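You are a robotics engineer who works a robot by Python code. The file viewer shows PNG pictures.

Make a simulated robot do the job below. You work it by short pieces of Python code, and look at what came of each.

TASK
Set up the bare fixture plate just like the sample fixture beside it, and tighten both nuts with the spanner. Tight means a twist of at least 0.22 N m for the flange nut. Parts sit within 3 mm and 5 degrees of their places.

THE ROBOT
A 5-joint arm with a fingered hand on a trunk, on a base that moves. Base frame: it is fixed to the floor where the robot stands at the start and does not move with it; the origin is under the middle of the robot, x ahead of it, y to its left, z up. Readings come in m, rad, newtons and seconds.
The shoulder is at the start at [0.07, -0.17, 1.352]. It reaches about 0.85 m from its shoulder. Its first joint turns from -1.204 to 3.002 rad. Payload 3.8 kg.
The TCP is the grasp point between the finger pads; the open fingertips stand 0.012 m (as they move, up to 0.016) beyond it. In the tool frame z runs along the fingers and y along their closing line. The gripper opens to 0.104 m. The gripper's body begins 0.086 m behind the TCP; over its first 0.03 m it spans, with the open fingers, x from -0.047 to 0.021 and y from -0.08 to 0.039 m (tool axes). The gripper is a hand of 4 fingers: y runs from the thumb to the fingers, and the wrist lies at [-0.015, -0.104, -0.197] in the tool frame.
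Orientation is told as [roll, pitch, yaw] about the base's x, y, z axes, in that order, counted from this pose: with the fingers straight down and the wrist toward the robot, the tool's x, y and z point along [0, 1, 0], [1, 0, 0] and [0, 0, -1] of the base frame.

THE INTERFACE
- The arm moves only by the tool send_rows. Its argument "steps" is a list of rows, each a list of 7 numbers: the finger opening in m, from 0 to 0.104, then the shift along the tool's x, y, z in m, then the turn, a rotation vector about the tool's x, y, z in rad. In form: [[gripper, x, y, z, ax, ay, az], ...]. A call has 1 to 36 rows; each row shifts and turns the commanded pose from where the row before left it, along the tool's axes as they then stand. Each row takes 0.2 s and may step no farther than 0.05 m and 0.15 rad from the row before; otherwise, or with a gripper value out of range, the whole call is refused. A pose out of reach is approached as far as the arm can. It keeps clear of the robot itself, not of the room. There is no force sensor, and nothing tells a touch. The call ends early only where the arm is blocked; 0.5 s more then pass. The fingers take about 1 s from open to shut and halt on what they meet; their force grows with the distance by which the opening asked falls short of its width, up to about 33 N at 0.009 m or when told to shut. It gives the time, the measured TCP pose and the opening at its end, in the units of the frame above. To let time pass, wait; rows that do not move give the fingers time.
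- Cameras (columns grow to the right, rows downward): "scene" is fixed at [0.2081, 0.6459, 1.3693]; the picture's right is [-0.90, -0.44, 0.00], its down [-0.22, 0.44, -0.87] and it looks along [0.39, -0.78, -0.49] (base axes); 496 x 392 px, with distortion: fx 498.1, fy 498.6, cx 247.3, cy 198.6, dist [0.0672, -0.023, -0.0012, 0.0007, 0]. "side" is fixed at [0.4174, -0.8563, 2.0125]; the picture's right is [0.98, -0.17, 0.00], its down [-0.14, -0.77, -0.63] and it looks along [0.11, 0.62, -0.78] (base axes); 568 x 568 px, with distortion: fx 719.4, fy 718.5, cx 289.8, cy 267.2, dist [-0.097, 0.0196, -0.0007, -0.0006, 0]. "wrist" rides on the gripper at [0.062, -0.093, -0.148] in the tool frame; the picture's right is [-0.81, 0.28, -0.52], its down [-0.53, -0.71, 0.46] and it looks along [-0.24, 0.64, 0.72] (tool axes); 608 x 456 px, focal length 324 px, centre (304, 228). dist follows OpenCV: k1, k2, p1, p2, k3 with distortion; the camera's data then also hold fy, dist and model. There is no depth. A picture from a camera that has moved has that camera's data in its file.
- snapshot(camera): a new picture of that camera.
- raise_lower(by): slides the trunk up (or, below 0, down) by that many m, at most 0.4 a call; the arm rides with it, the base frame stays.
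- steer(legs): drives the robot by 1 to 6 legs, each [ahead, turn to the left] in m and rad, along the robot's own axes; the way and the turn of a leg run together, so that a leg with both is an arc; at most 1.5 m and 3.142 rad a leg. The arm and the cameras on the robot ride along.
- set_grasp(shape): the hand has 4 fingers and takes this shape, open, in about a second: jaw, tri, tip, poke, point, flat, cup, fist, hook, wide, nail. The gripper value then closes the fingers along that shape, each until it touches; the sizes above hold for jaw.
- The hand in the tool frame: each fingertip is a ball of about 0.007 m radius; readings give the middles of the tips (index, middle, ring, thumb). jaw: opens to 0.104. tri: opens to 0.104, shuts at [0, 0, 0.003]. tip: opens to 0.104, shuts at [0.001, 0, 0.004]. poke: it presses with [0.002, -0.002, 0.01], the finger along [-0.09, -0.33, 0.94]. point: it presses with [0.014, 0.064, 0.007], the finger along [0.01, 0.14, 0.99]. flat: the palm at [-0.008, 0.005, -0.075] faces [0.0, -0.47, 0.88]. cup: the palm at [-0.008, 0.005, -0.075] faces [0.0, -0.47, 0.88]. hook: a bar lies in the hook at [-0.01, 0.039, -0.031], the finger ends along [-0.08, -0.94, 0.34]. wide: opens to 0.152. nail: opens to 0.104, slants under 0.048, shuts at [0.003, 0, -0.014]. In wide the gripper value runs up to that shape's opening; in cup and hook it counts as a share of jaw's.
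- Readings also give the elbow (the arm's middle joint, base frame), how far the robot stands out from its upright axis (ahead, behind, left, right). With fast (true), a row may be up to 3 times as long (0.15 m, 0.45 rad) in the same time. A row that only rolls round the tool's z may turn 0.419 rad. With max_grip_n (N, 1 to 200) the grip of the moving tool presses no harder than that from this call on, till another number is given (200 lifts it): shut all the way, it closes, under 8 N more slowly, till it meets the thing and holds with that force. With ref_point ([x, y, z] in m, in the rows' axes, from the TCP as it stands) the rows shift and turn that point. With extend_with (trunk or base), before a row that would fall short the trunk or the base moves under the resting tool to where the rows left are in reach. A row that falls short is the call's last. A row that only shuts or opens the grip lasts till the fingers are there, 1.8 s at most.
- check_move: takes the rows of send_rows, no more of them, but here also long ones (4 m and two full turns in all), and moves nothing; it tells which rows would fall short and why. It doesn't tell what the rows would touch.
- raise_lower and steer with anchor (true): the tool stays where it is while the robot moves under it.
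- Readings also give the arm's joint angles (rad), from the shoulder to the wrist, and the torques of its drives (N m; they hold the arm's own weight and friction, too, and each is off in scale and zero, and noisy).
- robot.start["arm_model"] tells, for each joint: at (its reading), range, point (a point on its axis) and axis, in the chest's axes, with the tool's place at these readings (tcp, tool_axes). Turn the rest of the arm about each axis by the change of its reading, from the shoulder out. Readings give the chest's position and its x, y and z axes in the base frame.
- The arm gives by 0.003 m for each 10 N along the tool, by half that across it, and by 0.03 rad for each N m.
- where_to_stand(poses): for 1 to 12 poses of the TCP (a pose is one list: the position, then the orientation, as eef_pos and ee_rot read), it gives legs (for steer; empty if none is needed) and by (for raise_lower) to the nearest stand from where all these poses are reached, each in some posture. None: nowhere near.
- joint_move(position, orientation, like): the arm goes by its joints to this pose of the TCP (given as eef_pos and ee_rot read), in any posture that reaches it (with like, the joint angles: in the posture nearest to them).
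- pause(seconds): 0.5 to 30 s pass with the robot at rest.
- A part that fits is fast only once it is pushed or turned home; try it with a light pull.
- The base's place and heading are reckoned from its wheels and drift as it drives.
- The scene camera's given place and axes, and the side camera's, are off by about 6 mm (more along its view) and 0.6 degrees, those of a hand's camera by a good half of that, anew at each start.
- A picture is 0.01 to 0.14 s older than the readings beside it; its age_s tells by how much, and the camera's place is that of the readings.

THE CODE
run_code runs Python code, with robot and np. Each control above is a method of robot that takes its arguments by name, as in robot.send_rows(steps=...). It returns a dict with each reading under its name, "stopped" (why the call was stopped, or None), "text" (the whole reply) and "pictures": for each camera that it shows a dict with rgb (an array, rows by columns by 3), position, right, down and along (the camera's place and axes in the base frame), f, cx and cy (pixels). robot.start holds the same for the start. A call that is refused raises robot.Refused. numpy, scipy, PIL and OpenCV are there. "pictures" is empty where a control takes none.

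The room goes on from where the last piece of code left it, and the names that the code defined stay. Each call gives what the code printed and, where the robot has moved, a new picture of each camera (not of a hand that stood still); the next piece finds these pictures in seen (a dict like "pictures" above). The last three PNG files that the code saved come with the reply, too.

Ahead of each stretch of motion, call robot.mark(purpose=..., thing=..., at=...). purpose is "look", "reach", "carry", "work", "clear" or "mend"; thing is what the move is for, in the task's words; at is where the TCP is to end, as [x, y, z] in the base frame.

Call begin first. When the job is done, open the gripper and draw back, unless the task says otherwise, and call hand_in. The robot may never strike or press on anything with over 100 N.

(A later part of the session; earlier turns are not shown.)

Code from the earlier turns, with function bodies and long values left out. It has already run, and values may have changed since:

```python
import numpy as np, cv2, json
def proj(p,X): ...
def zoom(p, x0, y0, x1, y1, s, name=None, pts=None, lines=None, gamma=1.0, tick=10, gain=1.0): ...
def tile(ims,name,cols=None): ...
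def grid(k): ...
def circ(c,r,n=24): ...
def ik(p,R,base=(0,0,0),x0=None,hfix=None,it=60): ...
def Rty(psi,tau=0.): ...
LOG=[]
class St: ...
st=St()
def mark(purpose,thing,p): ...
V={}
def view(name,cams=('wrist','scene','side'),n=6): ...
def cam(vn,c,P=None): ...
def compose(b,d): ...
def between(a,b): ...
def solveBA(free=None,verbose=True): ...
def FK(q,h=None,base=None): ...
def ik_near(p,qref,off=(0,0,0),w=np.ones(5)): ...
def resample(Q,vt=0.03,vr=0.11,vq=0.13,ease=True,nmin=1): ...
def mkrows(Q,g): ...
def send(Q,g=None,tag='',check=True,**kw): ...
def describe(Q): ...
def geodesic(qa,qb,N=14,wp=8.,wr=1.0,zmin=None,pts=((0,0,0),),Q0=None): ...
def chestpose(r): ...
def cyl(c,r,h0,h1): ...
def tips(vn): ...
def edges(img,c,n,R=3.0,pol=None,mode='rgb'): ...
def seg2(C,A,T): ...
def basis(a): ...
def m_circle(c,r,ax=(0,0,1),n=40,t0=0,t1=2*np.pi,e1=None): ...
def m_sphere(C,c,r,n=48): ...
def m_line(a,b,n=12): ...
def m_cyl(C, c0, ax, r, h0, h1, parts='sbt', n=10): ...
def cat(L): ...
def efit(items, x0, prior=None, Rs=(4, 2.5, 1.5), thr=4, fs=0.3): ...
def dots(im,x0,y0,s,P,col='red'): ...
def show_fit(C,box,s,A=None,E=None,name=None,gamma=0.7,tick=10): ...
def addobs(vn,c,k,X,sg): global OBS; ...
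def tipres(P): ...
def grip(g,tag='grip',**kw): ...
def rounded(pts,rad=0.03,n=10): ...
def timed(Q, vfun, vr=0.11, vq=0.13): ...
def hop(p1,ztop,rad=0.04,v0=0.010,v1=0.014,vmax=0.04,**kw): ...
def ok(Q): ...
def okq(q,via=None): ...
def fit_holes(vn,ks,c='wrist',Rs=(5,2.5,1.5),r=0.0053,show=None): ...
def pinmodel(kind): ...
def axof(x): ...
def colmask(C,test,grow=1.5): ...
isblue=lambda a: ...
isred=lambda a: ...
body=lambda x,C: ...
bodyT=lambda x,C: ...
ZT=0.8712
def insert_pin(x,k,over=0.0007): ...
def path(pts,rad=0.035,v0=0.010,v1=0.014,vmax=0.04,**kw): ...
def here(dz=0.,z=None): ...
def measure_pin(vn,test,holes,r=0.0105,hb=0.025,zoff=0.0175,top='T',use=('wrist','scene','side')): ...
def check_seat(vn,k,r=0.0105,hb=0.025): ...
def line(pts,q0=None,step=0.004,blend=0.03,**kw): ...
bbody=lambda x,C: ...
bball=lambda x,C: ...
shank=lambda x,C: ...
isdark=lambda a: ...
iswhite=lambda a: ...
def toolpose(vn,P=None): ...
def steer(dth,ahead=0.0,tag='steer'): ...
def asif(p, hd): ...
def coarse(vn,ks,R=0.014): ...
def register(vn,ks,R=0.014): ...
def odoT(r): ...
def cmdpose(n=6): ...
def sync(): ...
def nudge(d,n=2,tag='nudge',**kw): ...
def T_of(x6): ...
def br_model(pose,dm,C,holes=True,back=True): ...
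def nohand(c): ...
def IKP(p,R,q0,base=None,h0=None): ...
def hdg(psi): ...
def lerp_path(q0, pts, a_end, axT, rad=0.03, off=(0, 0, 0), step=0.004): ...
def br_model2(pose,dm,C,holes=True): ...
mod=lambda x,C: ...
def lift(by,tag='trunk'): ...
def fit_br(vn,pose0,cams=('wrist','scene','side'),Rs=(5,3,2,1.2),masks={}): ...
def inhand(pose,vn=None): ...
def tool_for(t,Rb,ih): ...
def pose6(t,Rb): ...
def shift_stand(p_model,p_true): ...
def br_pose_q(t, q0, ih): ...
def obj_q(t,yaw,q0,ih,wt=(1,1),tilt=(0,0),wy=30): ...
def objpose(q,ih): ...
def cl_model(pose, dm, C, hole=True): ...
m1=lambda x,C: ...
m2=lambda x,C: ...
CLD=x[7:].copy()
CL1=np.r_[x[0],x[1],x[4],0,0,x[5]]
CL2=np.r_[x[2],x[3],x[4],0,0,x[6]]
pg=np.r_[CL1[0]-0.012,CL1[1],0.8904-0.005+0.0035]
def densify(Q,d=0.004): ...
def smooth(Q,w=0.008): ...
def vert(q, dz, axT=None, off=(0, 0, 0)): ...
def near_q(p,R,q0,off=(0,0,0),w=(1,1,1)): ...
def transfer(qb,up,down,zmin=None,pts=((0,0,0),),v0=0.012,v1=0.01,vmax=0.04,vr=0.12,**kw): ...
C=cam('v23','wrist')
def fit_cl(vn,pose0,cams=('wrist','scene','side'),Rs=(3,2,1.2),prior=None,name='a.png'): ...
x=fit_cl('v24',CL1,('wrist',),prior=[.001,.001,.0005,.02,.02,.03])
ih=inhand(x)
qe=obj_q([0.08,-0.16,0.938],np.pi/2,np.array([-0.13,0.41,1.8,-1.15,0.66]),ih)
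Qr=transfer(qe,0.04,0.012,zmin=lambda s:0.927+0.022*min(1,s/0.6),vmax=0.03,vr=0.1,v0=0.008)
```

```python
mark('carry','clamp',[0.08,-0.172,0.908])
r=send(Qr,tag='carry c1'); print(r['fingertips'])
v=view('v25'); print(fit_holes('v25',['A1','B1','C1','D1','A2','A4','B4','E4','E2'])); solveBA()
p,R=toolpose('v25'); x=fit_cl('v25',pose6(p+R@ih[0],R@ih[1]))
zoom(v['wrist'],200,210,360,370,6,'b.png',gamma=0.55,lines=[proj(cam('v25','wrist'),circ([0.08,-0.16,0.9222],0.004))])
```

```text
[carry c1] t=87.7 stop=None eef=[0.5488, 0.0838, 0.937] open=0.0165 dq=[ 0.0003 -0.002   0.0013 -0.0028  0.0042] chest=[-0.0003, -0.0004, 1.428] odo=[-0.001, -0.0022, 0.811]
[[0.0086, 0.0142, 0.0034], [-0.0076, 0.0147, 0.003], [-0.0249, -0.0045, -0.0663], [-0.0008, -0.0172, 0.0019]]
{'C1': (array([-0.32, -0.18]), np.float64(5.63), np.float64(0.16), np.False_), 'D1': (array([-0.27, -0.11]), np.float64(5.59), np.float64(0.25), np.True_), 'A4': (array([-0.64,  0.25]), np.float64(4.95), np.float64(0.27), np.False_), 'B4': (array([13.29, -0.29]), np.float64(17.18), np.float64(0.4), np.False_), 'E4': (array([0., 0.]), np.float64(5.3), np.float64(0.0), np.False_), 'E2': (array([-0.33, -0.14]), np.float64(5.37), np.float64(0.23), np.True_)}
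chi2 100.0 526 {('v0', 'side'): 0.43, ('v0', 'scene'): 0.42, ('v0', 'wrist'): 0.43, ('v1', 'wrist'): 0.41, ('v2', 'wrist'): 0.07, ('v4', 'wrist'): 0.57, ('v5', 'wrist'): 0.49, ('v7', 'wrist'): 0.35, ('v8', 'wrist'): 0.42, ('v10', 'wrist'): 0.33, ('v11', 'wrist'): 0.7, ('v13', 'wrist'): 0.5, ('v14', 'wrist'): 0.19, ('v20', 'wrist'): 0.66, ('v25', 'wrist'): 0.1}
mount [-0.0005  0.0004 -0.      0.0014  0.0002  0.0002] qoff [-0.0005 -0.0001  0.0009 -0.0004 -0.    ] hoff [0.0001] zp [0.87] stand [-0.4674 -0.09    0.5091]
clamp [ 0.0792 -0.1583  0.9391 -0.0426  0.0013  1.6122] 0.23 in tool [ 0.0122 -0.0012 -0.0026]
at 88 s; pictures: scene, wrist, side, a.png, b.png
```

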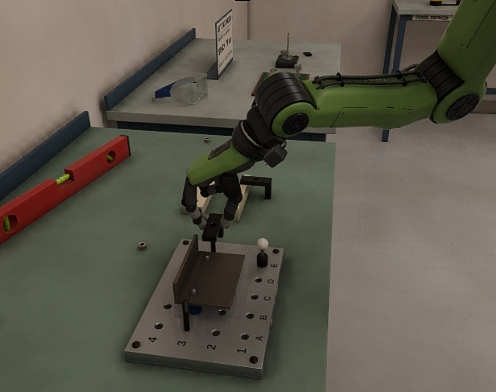

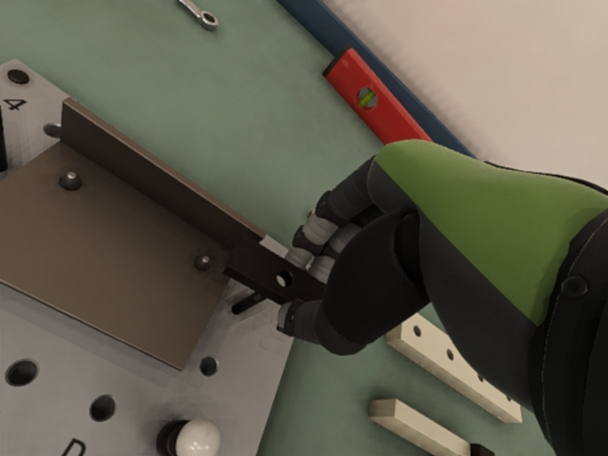

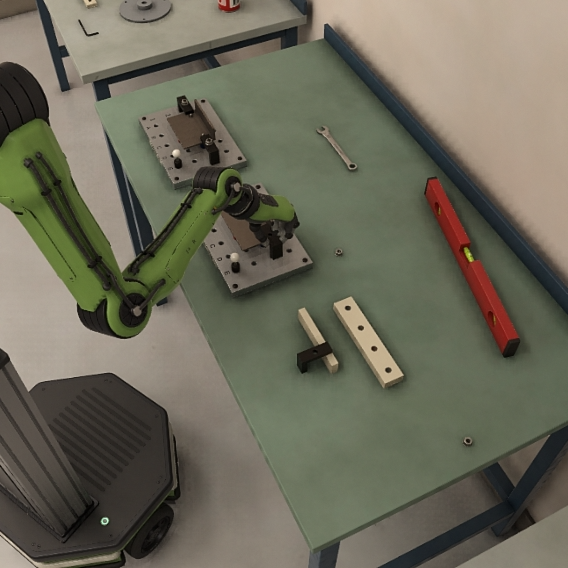

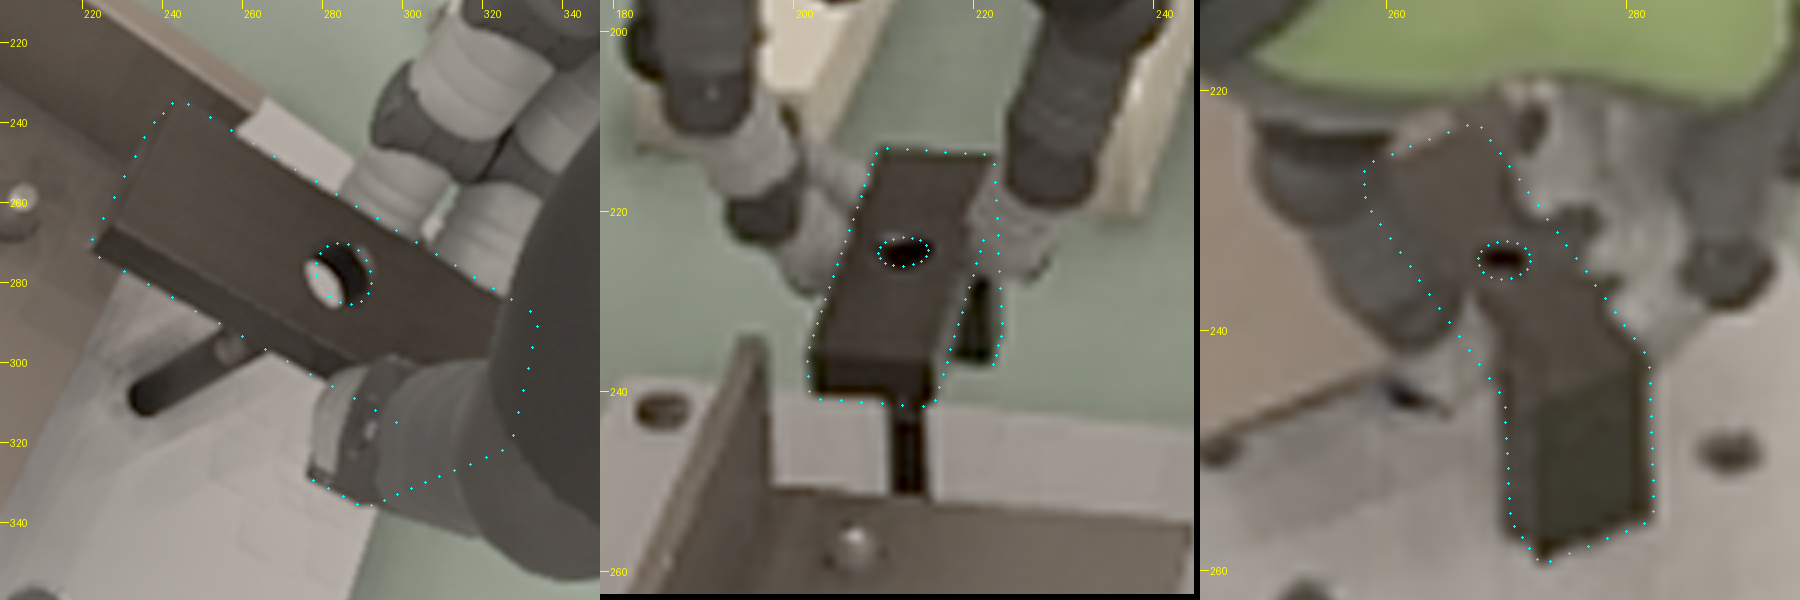

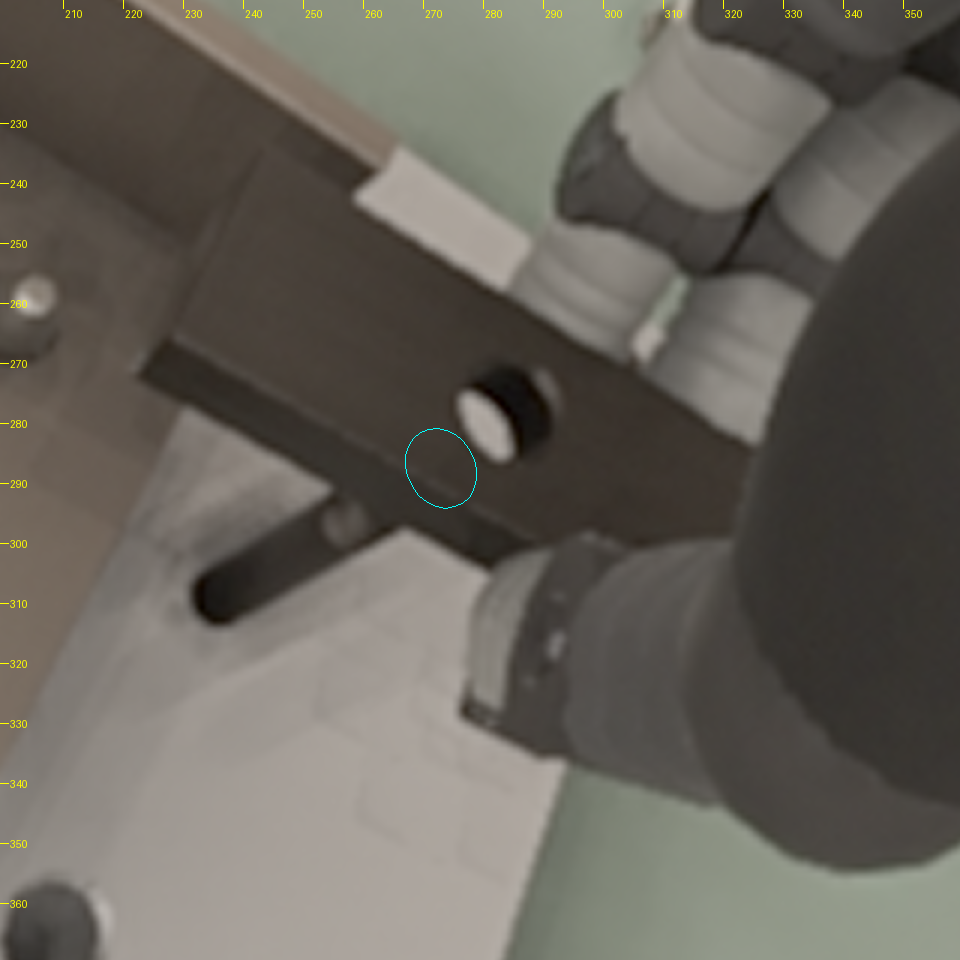

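```python
def cl_hole(pose,C,r=0.0045):
    t,R=T_of(pose); d=C['position']-t; a=R[:,2]; e=d-a*(a@d)
    return cat([m_circle(t-a*0.0006,r,a,10,-0.8,0.8,e),m_circle(t-a*0.0091,r,a,10,np.pi-0.8,np.pi+0.8,e)])
C=cam('v25','wrist')
xs=efit([(C,lambda x,C:m_cyl(C,[x[0],x[1],ZT],(0,0,1),x[2],0,0.025,'sb'),None)],[0.08,-0.16,0.004],[.002,.002,.001],Rs=(2,1.2)); print('stud',xs)
xh=efit([(C,lambda y,C:cl_hole(np.r_[y[:2],x[2:]],C,y[2]),None)],np.r_[x[:2],0.0045],[.002,.002,.0005],Rs=(2,1.2)); print('hole',xh,efit.res)
xf=fit_cl('v25',x,('scene','side'),Rs=(1.5,1.2))
show_fit(C,(215,225,315,325),9,np.r_[cl_hole(np.r_[xh[:2],x[2:]],C,xh[2])[0],m_cyl(C,[xs[0],xs[1],ZT],(0,0,1),xs[2],0,0.025,'sb')[0],cl_model(x,CLD,C,False)[0]],name='b.png',gamma=0.5)
```

```text
stud [ 0.08   -0.1598  0.0035]
hole [ 0.0791 -0.1578  0.005 ] 0.04614818176856922
clamp [ 0.0792 -0.1583  0.9392 -0.0416 -0.0012  1.6087] 0.21 in tool [ 0.0121 -0.0012 -0.0027]
at 88 s; pictures: a.png, b.png
```

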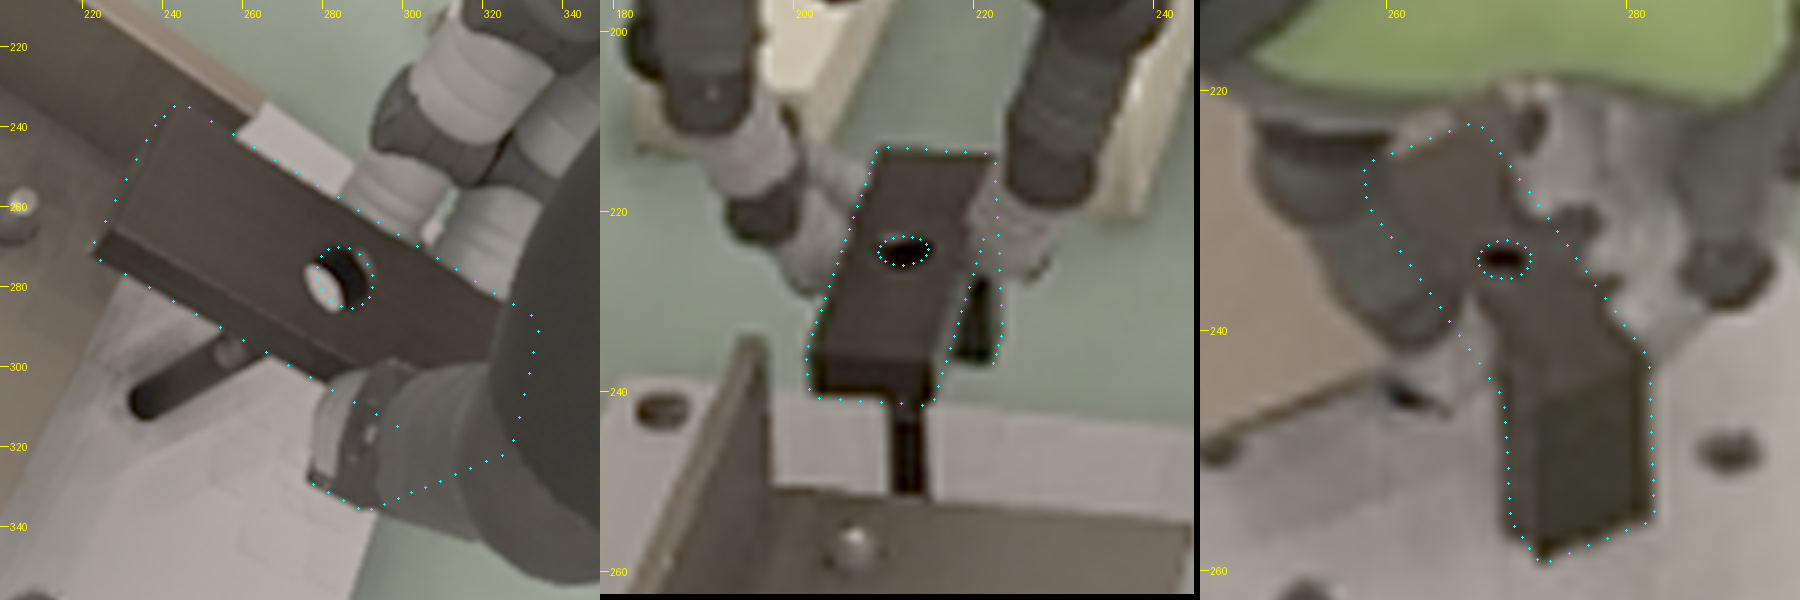

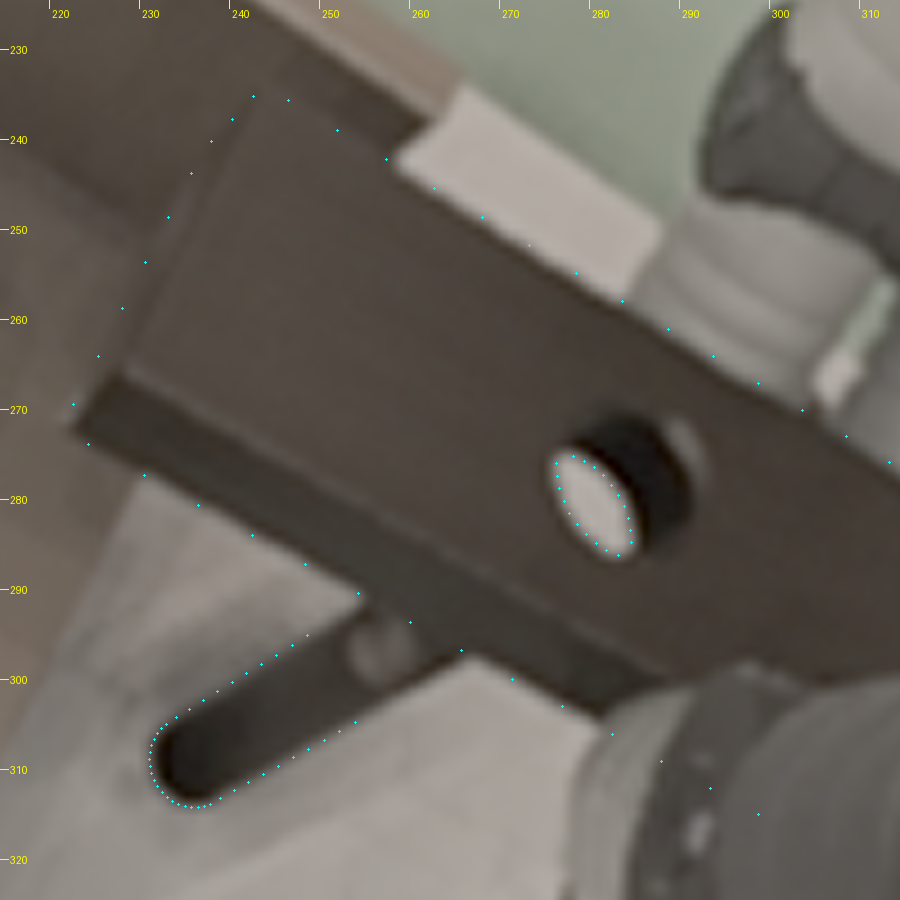

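```python
xm=x.copy(); xm[:2]=0.5*(x[:2]+xh[:2]); ih=inhand(xm)
def seat_clamp(k,yaw,ih,zend=0.9095):
    g_=grid(k); z0=objpose(st.q,ih)[2]
    q1=obj_q([*g_,0.9345],yaw,st.q,ih); Qr=[st.q+(q1-st.q)*s for s in (0.4,0.85,1.0)]
    for z in [0.9315,0.9275,0.923,0.9185,0.914,0.911,zend]: Qr.append(obj_q([*g_,z],yaw,Qr[-1],ih))
    for q in Qr[2::2]: print(objpose(q,ih))
    return Qr
r=send(seat_clamp('E3',np.pi/2,ih),tag='seat c1'); print(r['fingertips'],r['joint torques'],LOG[-2]['joint torques'])
v=view('v26'); x=fit_cl('v26',np.r_[0.08,-0.16,0.9105,0,0,np.pi/2])
```

```text
[ 0.08   -0.16    0.9345 -0.0065 -0.0062  1.5708]
[ 0.08   -0.16    0.9275 -0.0025 -0.0024  1.5708]
[ 0.08   -0.16    0.9185  0.0026  0.0025  1.5708]
[ 0.08   -0.16    0.911   0.0067  0.0064  1.5708]
[seat c1] t=90.1 stop=None eef=[0.5479, 0.0824, 0.908] open=0.0161 dq=[-0.0018  0.0007  0.0066 -0.0016  0.0031] chest=[-0.0008, -0.0008, 1.4292] odo=[-0.001, -0.0022, 0.811]
[[0.0086, 0.0142, 0.0034], [-0.0086, 0.0137, 0.0037], [-0.0249, -0.0045, -0.0663], [-0.0008, -0.0172, 0.0019]] [4.31, 5.22, 0.04, 4.02, 0.09, 0.29, -0.02] [6.51, 5.75, 0.18, 5.16, 0.08, 0.74, 0.06]
clamp [ 0.0802 -0.1601  0.9109 -0.0032  0.012   1.5301] 0.31 in tool [ 0.0125 -0.0013 -0.0024]
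at 90 s; pictures: scene, wrist, side, a.png
```

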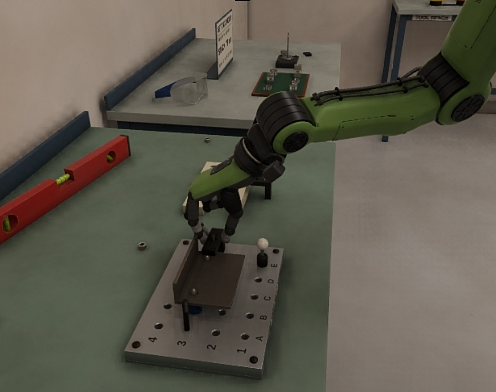

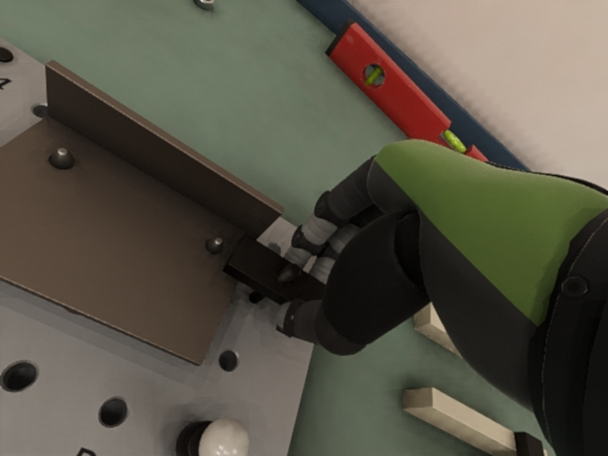

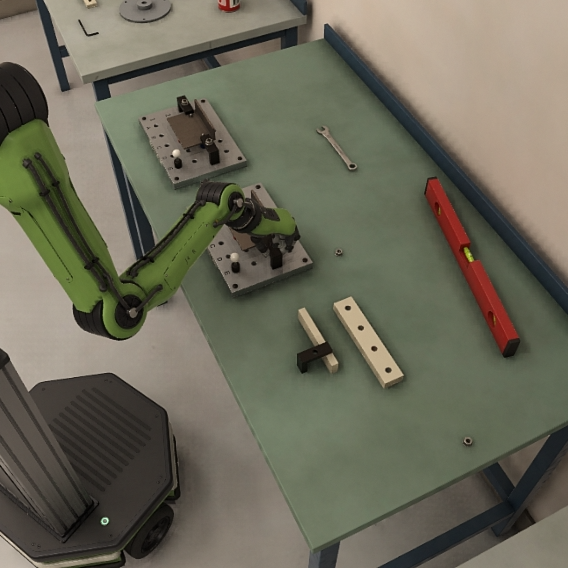

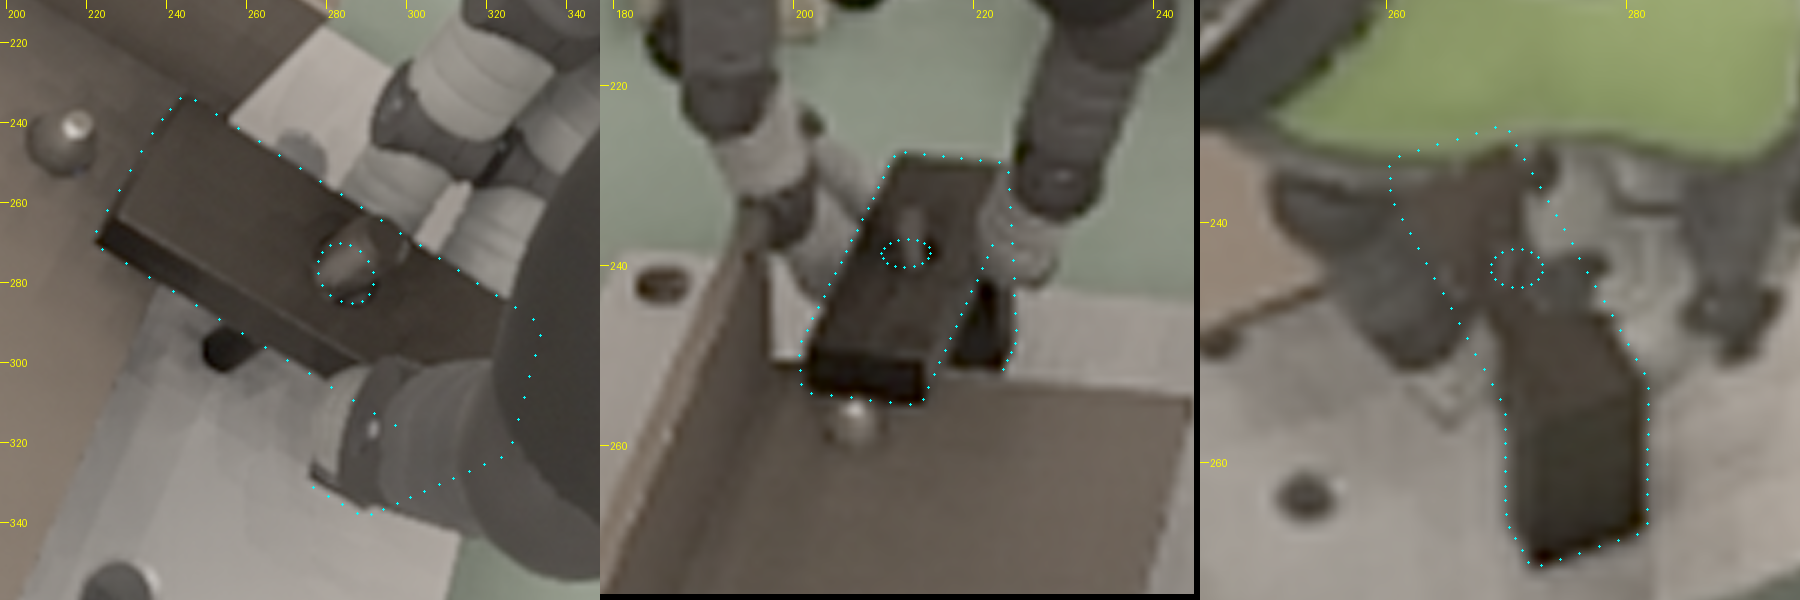

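```python
ih=inhand(x)
q1=obj_q([0.08,-0.16,x[2]+0.0005],np.pi/2+0.005,st.q,ih); print(objpose(q1,ih))
r=send([st.q+(q1-st.q)*s for s in (0.5,1.0)],tag='square c1'); print(r['fingertips'],r['joint torques'])
v=view('v27'); x=fit_cl('v27',np.r_[0.08,-0.16,0.9105,0,0,np.pi/2-0.01])
```

```text
[ 0.08   -0.16    0.9114 -0.0125 -0.0126  1.5758]
[square c1] t=90.8 stop=None eef=[0.5501, 0.0827, 0.909] open=0.0161 dq=[ 0.0011  0.0006  0.0009 -0.003   0.0054] chest=[-0.0009, -0.0009, 1.4291] odo=[-0.001, -0.0022, 0.811]
[[0.0086, 0.0142, 0.0034], [-0.0086, 0.0137, 0.0037], [-0.0249, -0.0045, -0.0663], [-0.0008, -0.0172, 0.0019]] [4.86, 6.7, 0.14, 4.88, 0.08, 0.45, 0.02]
clamp [ 0.0806 -0.1608  0.9106  0.0004  0.0093  1.5802] 0.22 in tool [ 0.0124 -0.0014 -0.0027]
at 91 s; pictures: scene, wrist, side, a.png
```

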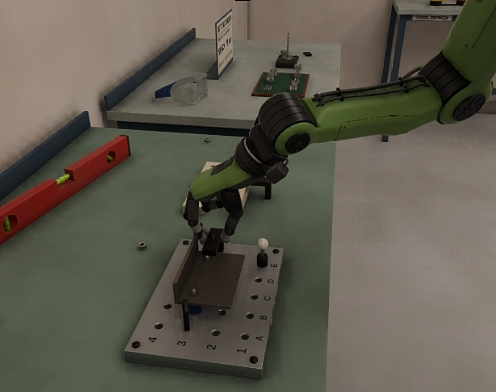

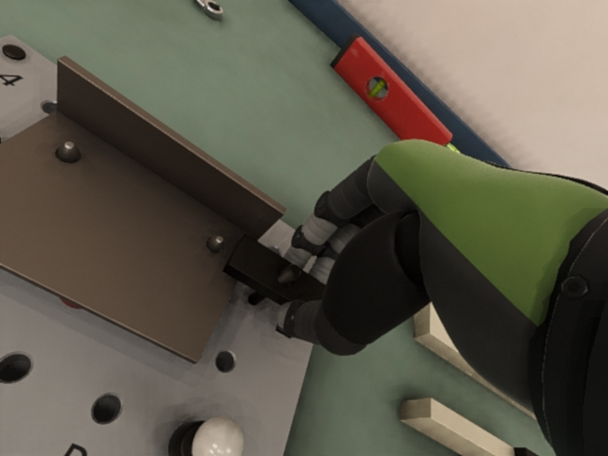

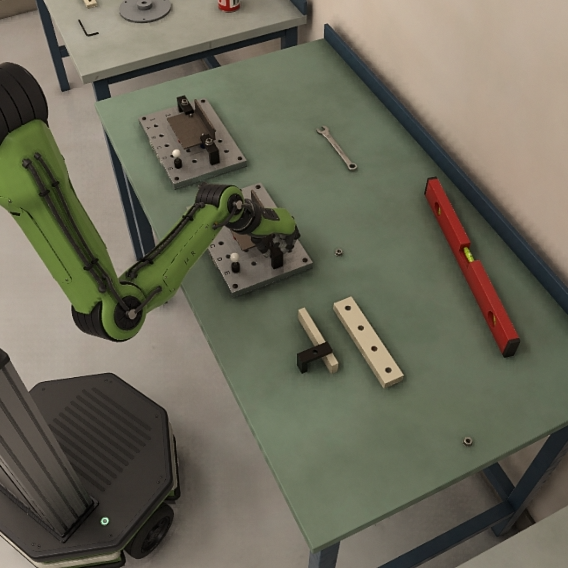

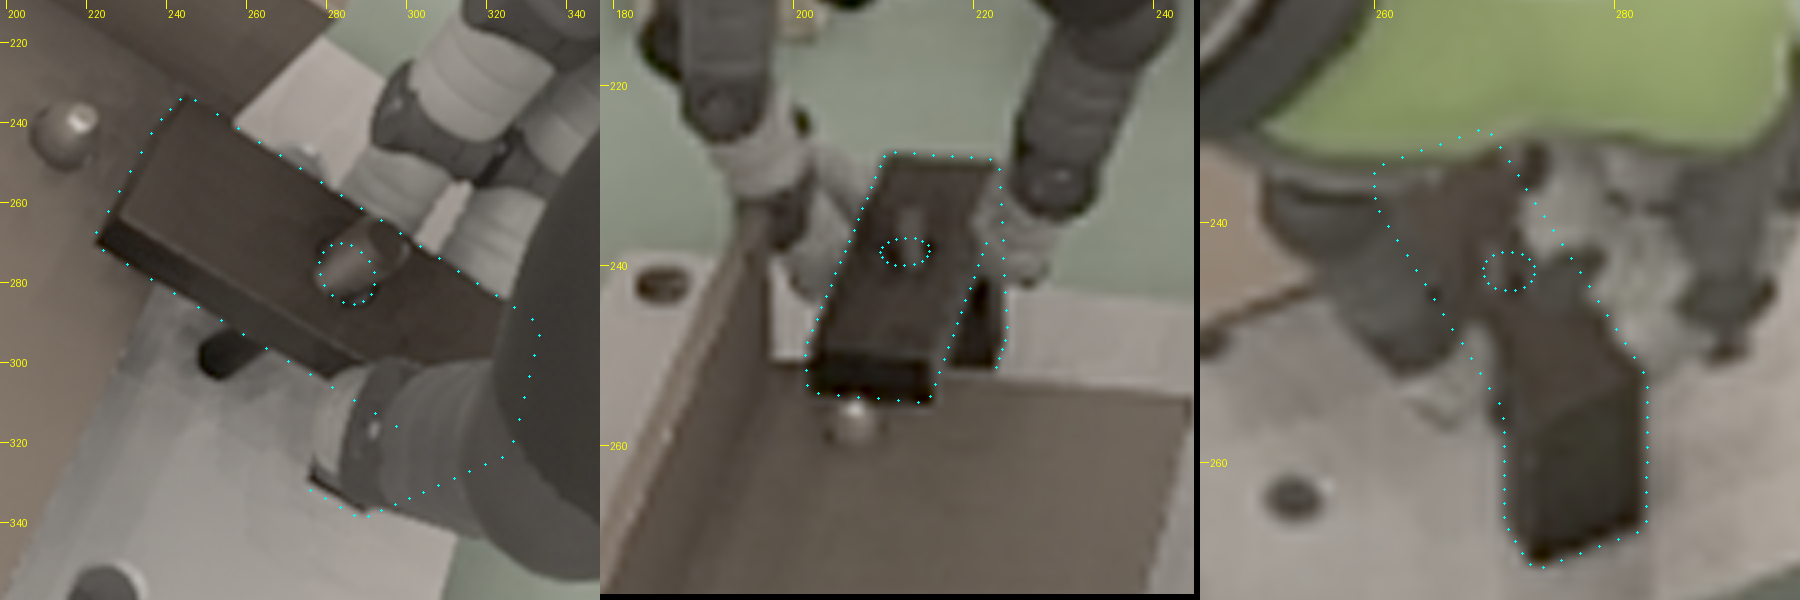

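```python
b=st.base[:2]
for tau in [0,5,10,15]:
    x_,e=ik(np.array([0.038,-0.4148,0.889]),Rty(np.pi/2,np.radians(tau)),st.base,np.array([-1.1,1.8,1.3,.9,.8,1.3])); print('tau',tau,'pick',x_.round(2),e>1e-5)
    for hd in [50,55,60,65,70,75,80]:
        x_,e=ik(np.array([0.08,0.012,0.909]),Rty(0,np.radians(tau)),(*b,np.radians(hd)),np.array([-0.3,.66,1.9,-1.3,1.3,1.4])); print('    place',hd,x_.round(2),e>1e-5)
for tau in [-10,-20]:
    for hd in [10,20,29]:
        x_,e=ik(np.array([0.038,-0.4148,0.889]),Rty(np.pi/2,np.radians(tau)),(*b,np.radians(hd)),np.array([-1.1,1.8,1.3,.9,.8,1.3])); print('tau',tau,hd,'pick',x_.round(2),e>1e-5)
```

```text
tau 0 pick [-1.14  1.7   1.23  0.9   0.76  1.32] False
    place 50 [-0.05  0.53  2.09 -1.65  1.01  1.31] False
    place 55 [-0.19  0.6   1.98 -1.47  1.18  1.37] False
    place 60 [-0.31  0.66  1.89 -1.33  1.34  1.41] False
    place 65 [-0.41  0.71  1.82 -1.23  1.49  1.44] False
    place 70 [-0.5   0.76  1.76 -1.15  1.63  1.46] False
    place 75 [-0.6   0.79  1.7  -1.09  1.78  1.48] False
    place 80 [-0.7   0.83  1.67 -1.03  1.93  1.49] False
tau 5 pick [-1.11  1.65  1.27  0.82  0.68  1.33] False
    place 50 [ 0.12  0.55  2.19 -1.95  0.88  1.24] False
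    place 55 [-0.12  0.61  2.06 -1.67  1.09  1.33] False
    place 60 [-0.26  0.67  1.95 -1.5   1.26  1.38] False
    place 65 [-0.36  0.7   1.85 -1.37  1.4   1.42] False
    place 70 [-0.45  0.73  1.76 -1.26  1.54  1.45] False
    place 75 [-0.53  0.75  1.68 -1.18  1.67  1.48] False
    place 80 [-0.64  0.79  1.65 -1.13  1.82  1.49] True
tau 10 pick [-1.08  1.58  1.31  0.74  0.59  1.34] False
    place 50 [ 0.15  0.55  2.18 -2.01  0.81  1.24] True
    place 55 [-0.    0.63  2.14 -1.91  0.98  1.28] False
    place 60 [-0.19  0.68  2.01 -1.68  1.17  1.35] False
    place 65 [-0.31  0.71  1.89 -1.52  1.32  1.4 ] False
    place 70 [-0.41  0.72  1.78 -1.39  1.46  1.44] False
    place 75 [-0.48  0.73  1.67 -1.28  1.57  1.48] False
    place 80 [-0.57  0.76  1.64 -1.23  1.71  1.49] True
tau 15 pick [-1.04  1.52  1.33  0.68  0.49  1.35] False
    place 50 [ 0.16  0.55  2.15 -2.01  0.76  1.24] True
    place 55 [ 0.06  0.63  2.15 -2.01  0.89  1.26] True
    place 60 [-0.11  0.69  2.08 -1.87  1.07  1.31] False
    place 65 [-0.26  0.72  1.94 -1.67  1.24  1.37] False
    place 70 [-0.36  0.73  1.81 -1.52  1.38  1.42] False
    place 75 [-0.44  0.72  1.69 -1.4   1.49  1.46] False
    place 80 [-0.51  0.73  1.61 -1.32  1.61  1.49] True
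tau -10 10 pick [-0.93  2.25  1.28  1.21  1.14  1.14] False
tau -10 20 pick [-1.1   2.01  1.21  1.11  1.    1.25] False
tau -10 29 pick [-1.15  1.78  1.12  1.12  0.93  1.28] True
tau -20 10 pick [-0.87  2.33  1.11  1.54  1.33  1.06] False
tau -20 20 pick [-1.12  2.08  1.08  1.34  1.15  1.2 ] False
tau -20 29 pick [-1.15  1.84  0.99  1.38  1.09  1.23] True
at 91 s; pictures: none, as the robot has not moved
```

```python
pg=np.r_[CL2[0]-0.012,CL2[1],0.8885]; Rg=Rty(np.pi/2+CL2[5],np.radians(3))
qg,hg=IKP(pg,Rg,[-1.1,1.7,1.25,0.85,0.7]); print(qg,hg,st.h-hg)
mark('clear','clamp',here(z=0.95))
grip(0.034,'open')
v=view('v28'); x=fit_cl('v28',x)
Qr=transfer(qg,0.04,0.0,zmin=lambda s:0.95+0.03*min(1,s/0.3),pts=[(0,0.03,0),(0,-0.03,0),(-0.03,0.03,-0.03)],v1=0.02); describe(Qr); print(ok(Qr))
```

```text
[-1.1214  1.6714  1.2496  0.8552  0.7108] 1.3267539792281113 0.10174602077188877
[open] t=92.1 stop=None eef=[0.5499, 0.0815, 0.9068] open=0.033 dq=[ 0.0011  0.0006 -0.0011 -0.      0.0014] chest=[-0.0003, -0.0006, 1.4292] odo=[-0.001, -0.0022, 0.811]
[[0.0089, 0.0249, 0.004], [-0.0092, 0.0242, 0.0039], [-0.0247, -0.0069, -0.0557], [-0.0006, -0.0251, 0.0033]]
clamp [ 0.0807 -0.161   0.9108  0.0112  0.0063  1.5903] 0.19 in tool [ 0.0124 -0.0014 -0.0034]
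[-0.15  0.43  1.8  -1.08  0.67] [ 0.082 -0.173  0.914] yaw 1 tilt 2.6
[-0.15  0.45  1.85 -1.13  0.68] [ 0.082 -0.173  0.93 ] yaw 1 tilt 3.1
[-0.18  0.49  1.92 -1.15  0.69] [ 0.083 -0.178  0.95 ] yaw 2 tilt 5.2
[-0.25  0.56  1.95 -1.03  0.71] [ 0.087 -0.191  0.961] yaw 7 tilt 9.8
[-0.32  0.65  1.97 -0.91  0.73] [ 0.089 -0.203  0.971] yaw 12 tilt 13.9
[-0.39  0.74  1.97 -0.79  0.74] [ 0.092 -0.215  0.978] yaw 18 tilt 17.1
[-0.45  0.84  1.96 -0.66  0.76] [ 0.093 -0.227  0.984] yaw 25 tilt 19.5
[-0.51  0.94  1.94 -0.54  0.78] [ 0.094 -0.239  0.987] yaw 32 tilt 21.0
[-0.57  1.04  1.9  -0.41  0.79] [ 0.094 -0.251  0.988] yaw 38 tilt 21.6
[-0.62  1.13  1.86 -0.29  0.8 ] [ 0.094 -0.263  0.988] yaw 44 tilt 21.6
[-0.68  1.21  1.81 -0.16  0.81] [ 0.092 -0.275  0.987] yaw 50 tilt 20.9
[-0.73  1.29  1.76 -0.04  0.82] [ 0.09  -0.288  0.986] yaw 56 tilt 19.8
[-0.78  1.36  1.7   0.09  0.82] [ 0.087 -0.302  0.985] yaw 61 tilt 18.3
[-0.83  1.42  1.63  0.21  0.81] [ 0.082 -0.316  0.984] yaw 66 tilt 16.5
[-0.88  1.48  1.56  0.33  0.8 ] [ 0.076 -0.333  0.983] yaw 71 tilt 14.3
[-0.93  1.53  1.49  0.46  0.79] [ 0.069 -0.35   0.983] yaw 76 tilt 12.0
[-0.98  1.58  1.42  0.58  0.77] [ 0.061 -0.369  0.984] yaw 80 tilt 9.4
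[-1.04  1.62  1.34  0.71  0.75] [ 0.051 -0.389  0.986] yaw 85 tilt 6.6
[-1.1   1.66  1.28  0.82  0.72] [ 0.042 -0.408  0.989] yaw 89 tilt 4.0
[-1.12  1.67  1.25  0.86  0.71] [ 0.038 -0.415  0.99 ] yaw 90 tilt 3.0
every row is in reach
at 92 s; pictures: scene, wrist, side, a.png
```

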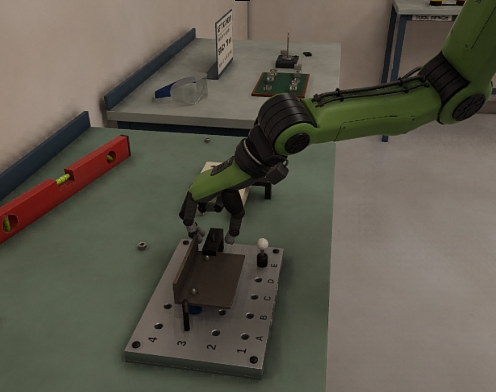

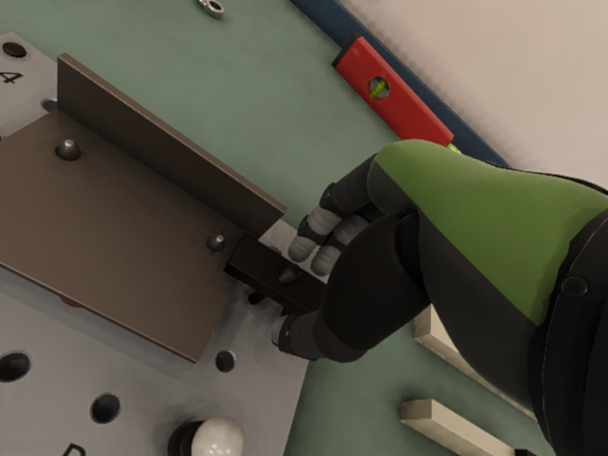

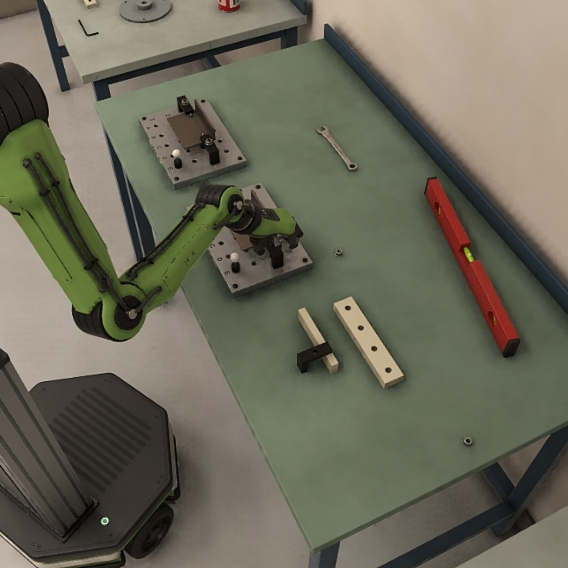

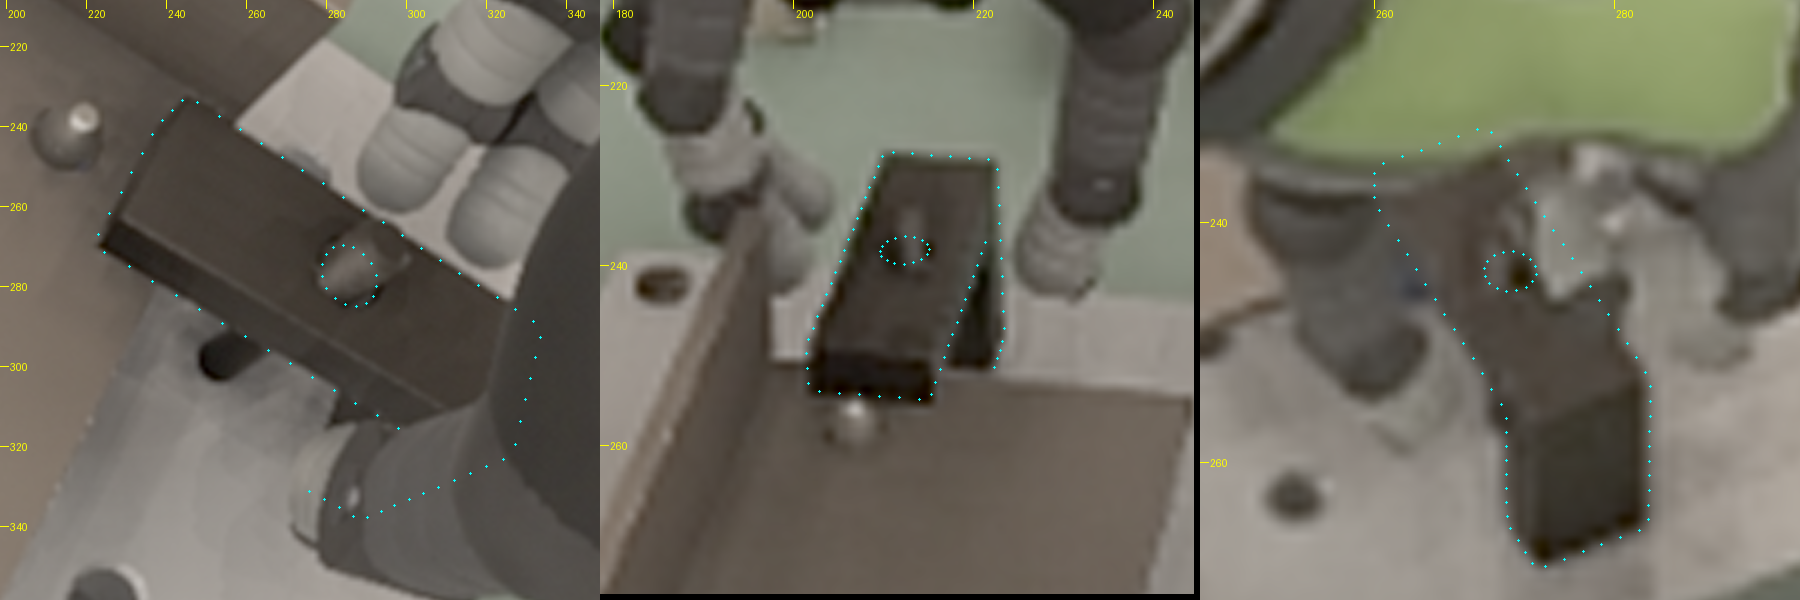

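```python
mark('reach','clamp',pg)
r=send(Qr,np.interp(np.arange(len(Qr)),[4,9],[0.034,0.038]),tag='to c2')
st.h=r['chest position'][2]
v=view('v29'); print(toolpose('v29')[0],FK(st.q)[0]); x=fit_cl('v29',CL2,('wrist',),prior=[.002,.002,.0003,.003,.003,.02])
```

```text
[to c2] t=96.5 stop=None eef=[0.579, -0.1618, 0.9902] open=0.0359 dq=[-0.0006 -0.0024 -0.0016  0.0048 -0.0008] chest=[-0.0003, -0.0008, 1.429] odo=[-0.001, -0.0022, 0.811]
[ 0.037  -0.4152  0.9907] [ 0.0382 -0.4148  0.9907]
clamp [ 0.0503 -0.4149  0.8904 -0.0041 -0.0001 -0.0026] 0.12 in tool [-0.0083 -0.      0.1008]
at 97 s; pictures: scene, wrist, side, a.png
```

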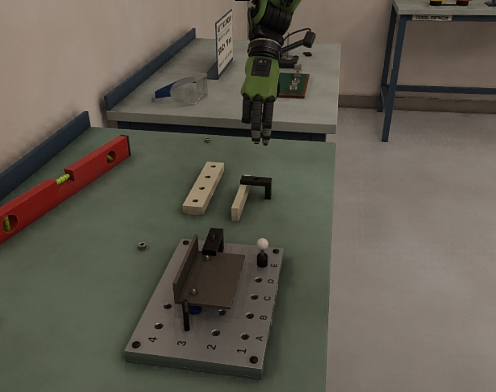

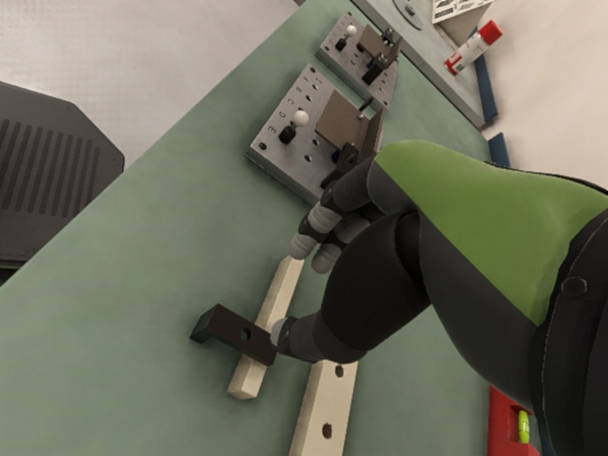

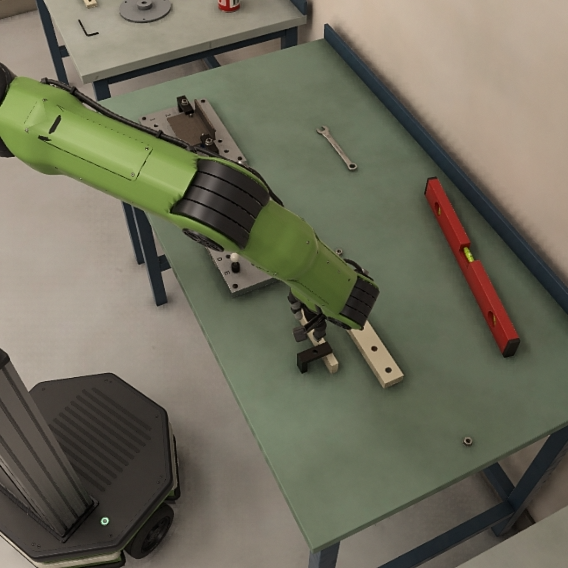

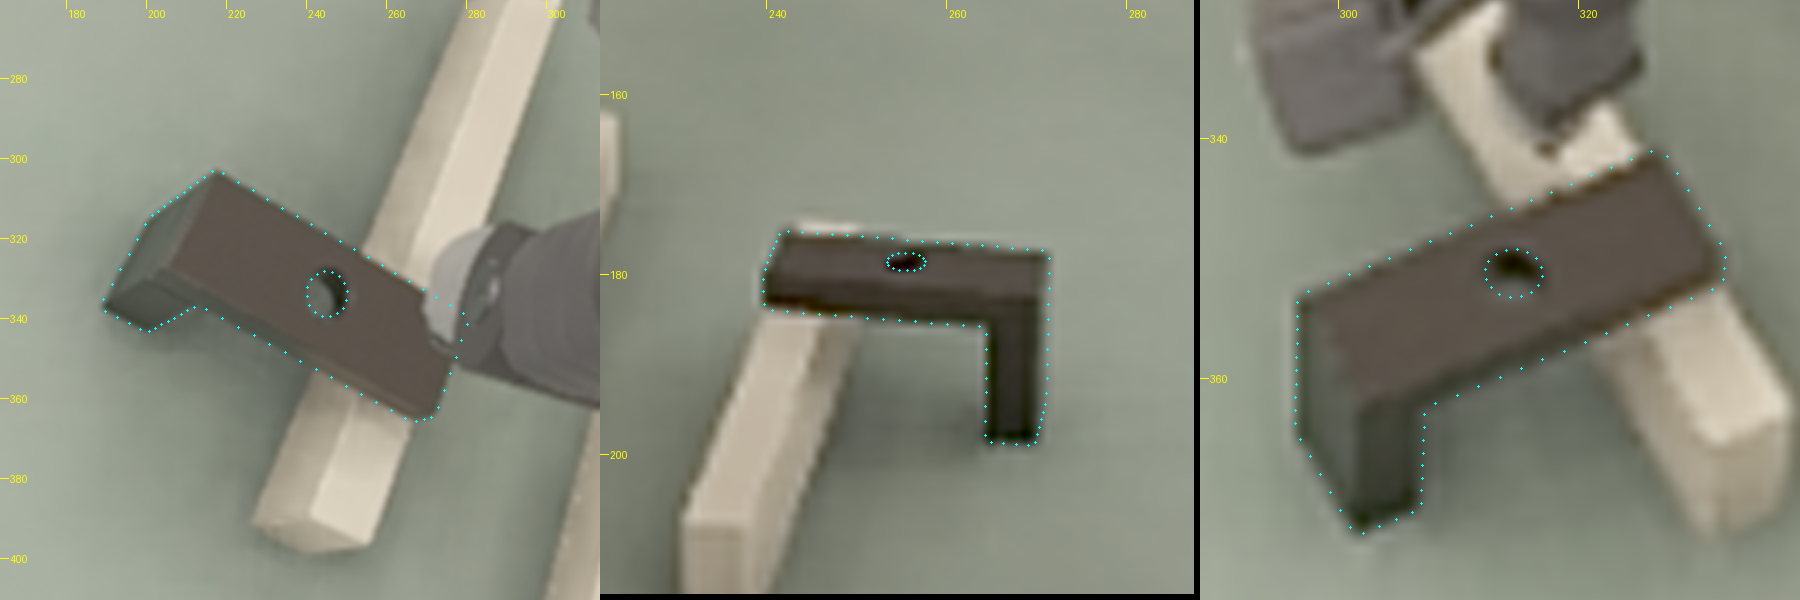

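```python
r=lift(-0.1022)
v=view('v30',('wrist','scene')); print(toolpose('v30')[0],pg)
assert np.linalg.norm(toolpose('v30')[0]-pg)<0.003
grip(0.0,max_grip_n=20); st.h=st.r['chest position'][2]
v=view('v31',('wrist','scene'))
x=fit_cl('v31',CL2,('wrist','scene'),prior=[.001,.001,.0005,.02,.02,.03]); ih=inhand(x)
b_now=st.base.copy()
for hd in [50,52,54,56]:
    st.base=np.r_[b_now[:2],np.radians(hd)]
    qe=obj_q([0.08,0,0.91],-np.pi/2,np.array([-0.1,0.58,2.0,-1.55,1.1]),ih); q2=obj_q([0.08,0,0.975],-np.pi/2,qe,ih); print(hd,objpose(qe,ih),qe,objpose(q2,ih)[3:],q2)
st.base=b_now
```

```text
[trunk] t=98.2 stop=None eef=[0.5791, -0.1614, 0.8868] open=0.0359 dq=[-0.0006 -0.0024  0.0014 -0.0022  0.0032] chest=[-0.0, -0.0001, 1.3274] odo=[-0.001, -0.0022, 0.811]
[-0.779, 0.161]
[ 0.0372 -0.415   0.8884] [ 0.0382 -0.4148  0.8885]
[grip] t=99.3 stop=None eef=[0.5776, -0.1618, 0.8884] open=0.0174 dq=[ 0.     0.     0.002 -0.001 -0.002] chest=[0.0005, -0.0017, 1.3277] odo=[-0.001, -0.0022, 0.811]
[[0.0086, 0.0144, 0.004], [-0.0096, 0.015, 0.0044], [-0.025, -0.0074, -0.0568], [-0.0001, -0.0168, 0.0034]]
Traceback (most recent call last):
  File "code68", line 7, in <module>
    x=fit_cl('v31',CL2,('wrist','scene'),prior=[.001,.001,.0005,.02,.02,.03]); ih=inhand(x)
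  File "code60", line 6, in fit_cl
    x=efit([(cam(vn,c),mod,nohand if c=='wrist' else None) for c in cams],pose0,prior or [.002]*3+[.04]*3,Rs=Rs,thr=2.5)
  File "code23", line 56, in efit
    so=least_squares(f,x,loss='cauchy',f_scale=fs,x_scale=np.array(prior) if prior is not None else 1e-3,diff_step=None); x=so.x
  File "code23", line 53, in f
    Cx=C(x) if callable(C) else C; r.append((((proj(Cx,model(x,Cx)[0])-e)*n).sum(1))[ok])
                                               ~~~~~~~~~~~~~~~~~~~~~~~^~
ValueError: operands could not be broadcast together with shapes (77,2) (85,2)
at 99 s; pictures: scene, wrist, side
```

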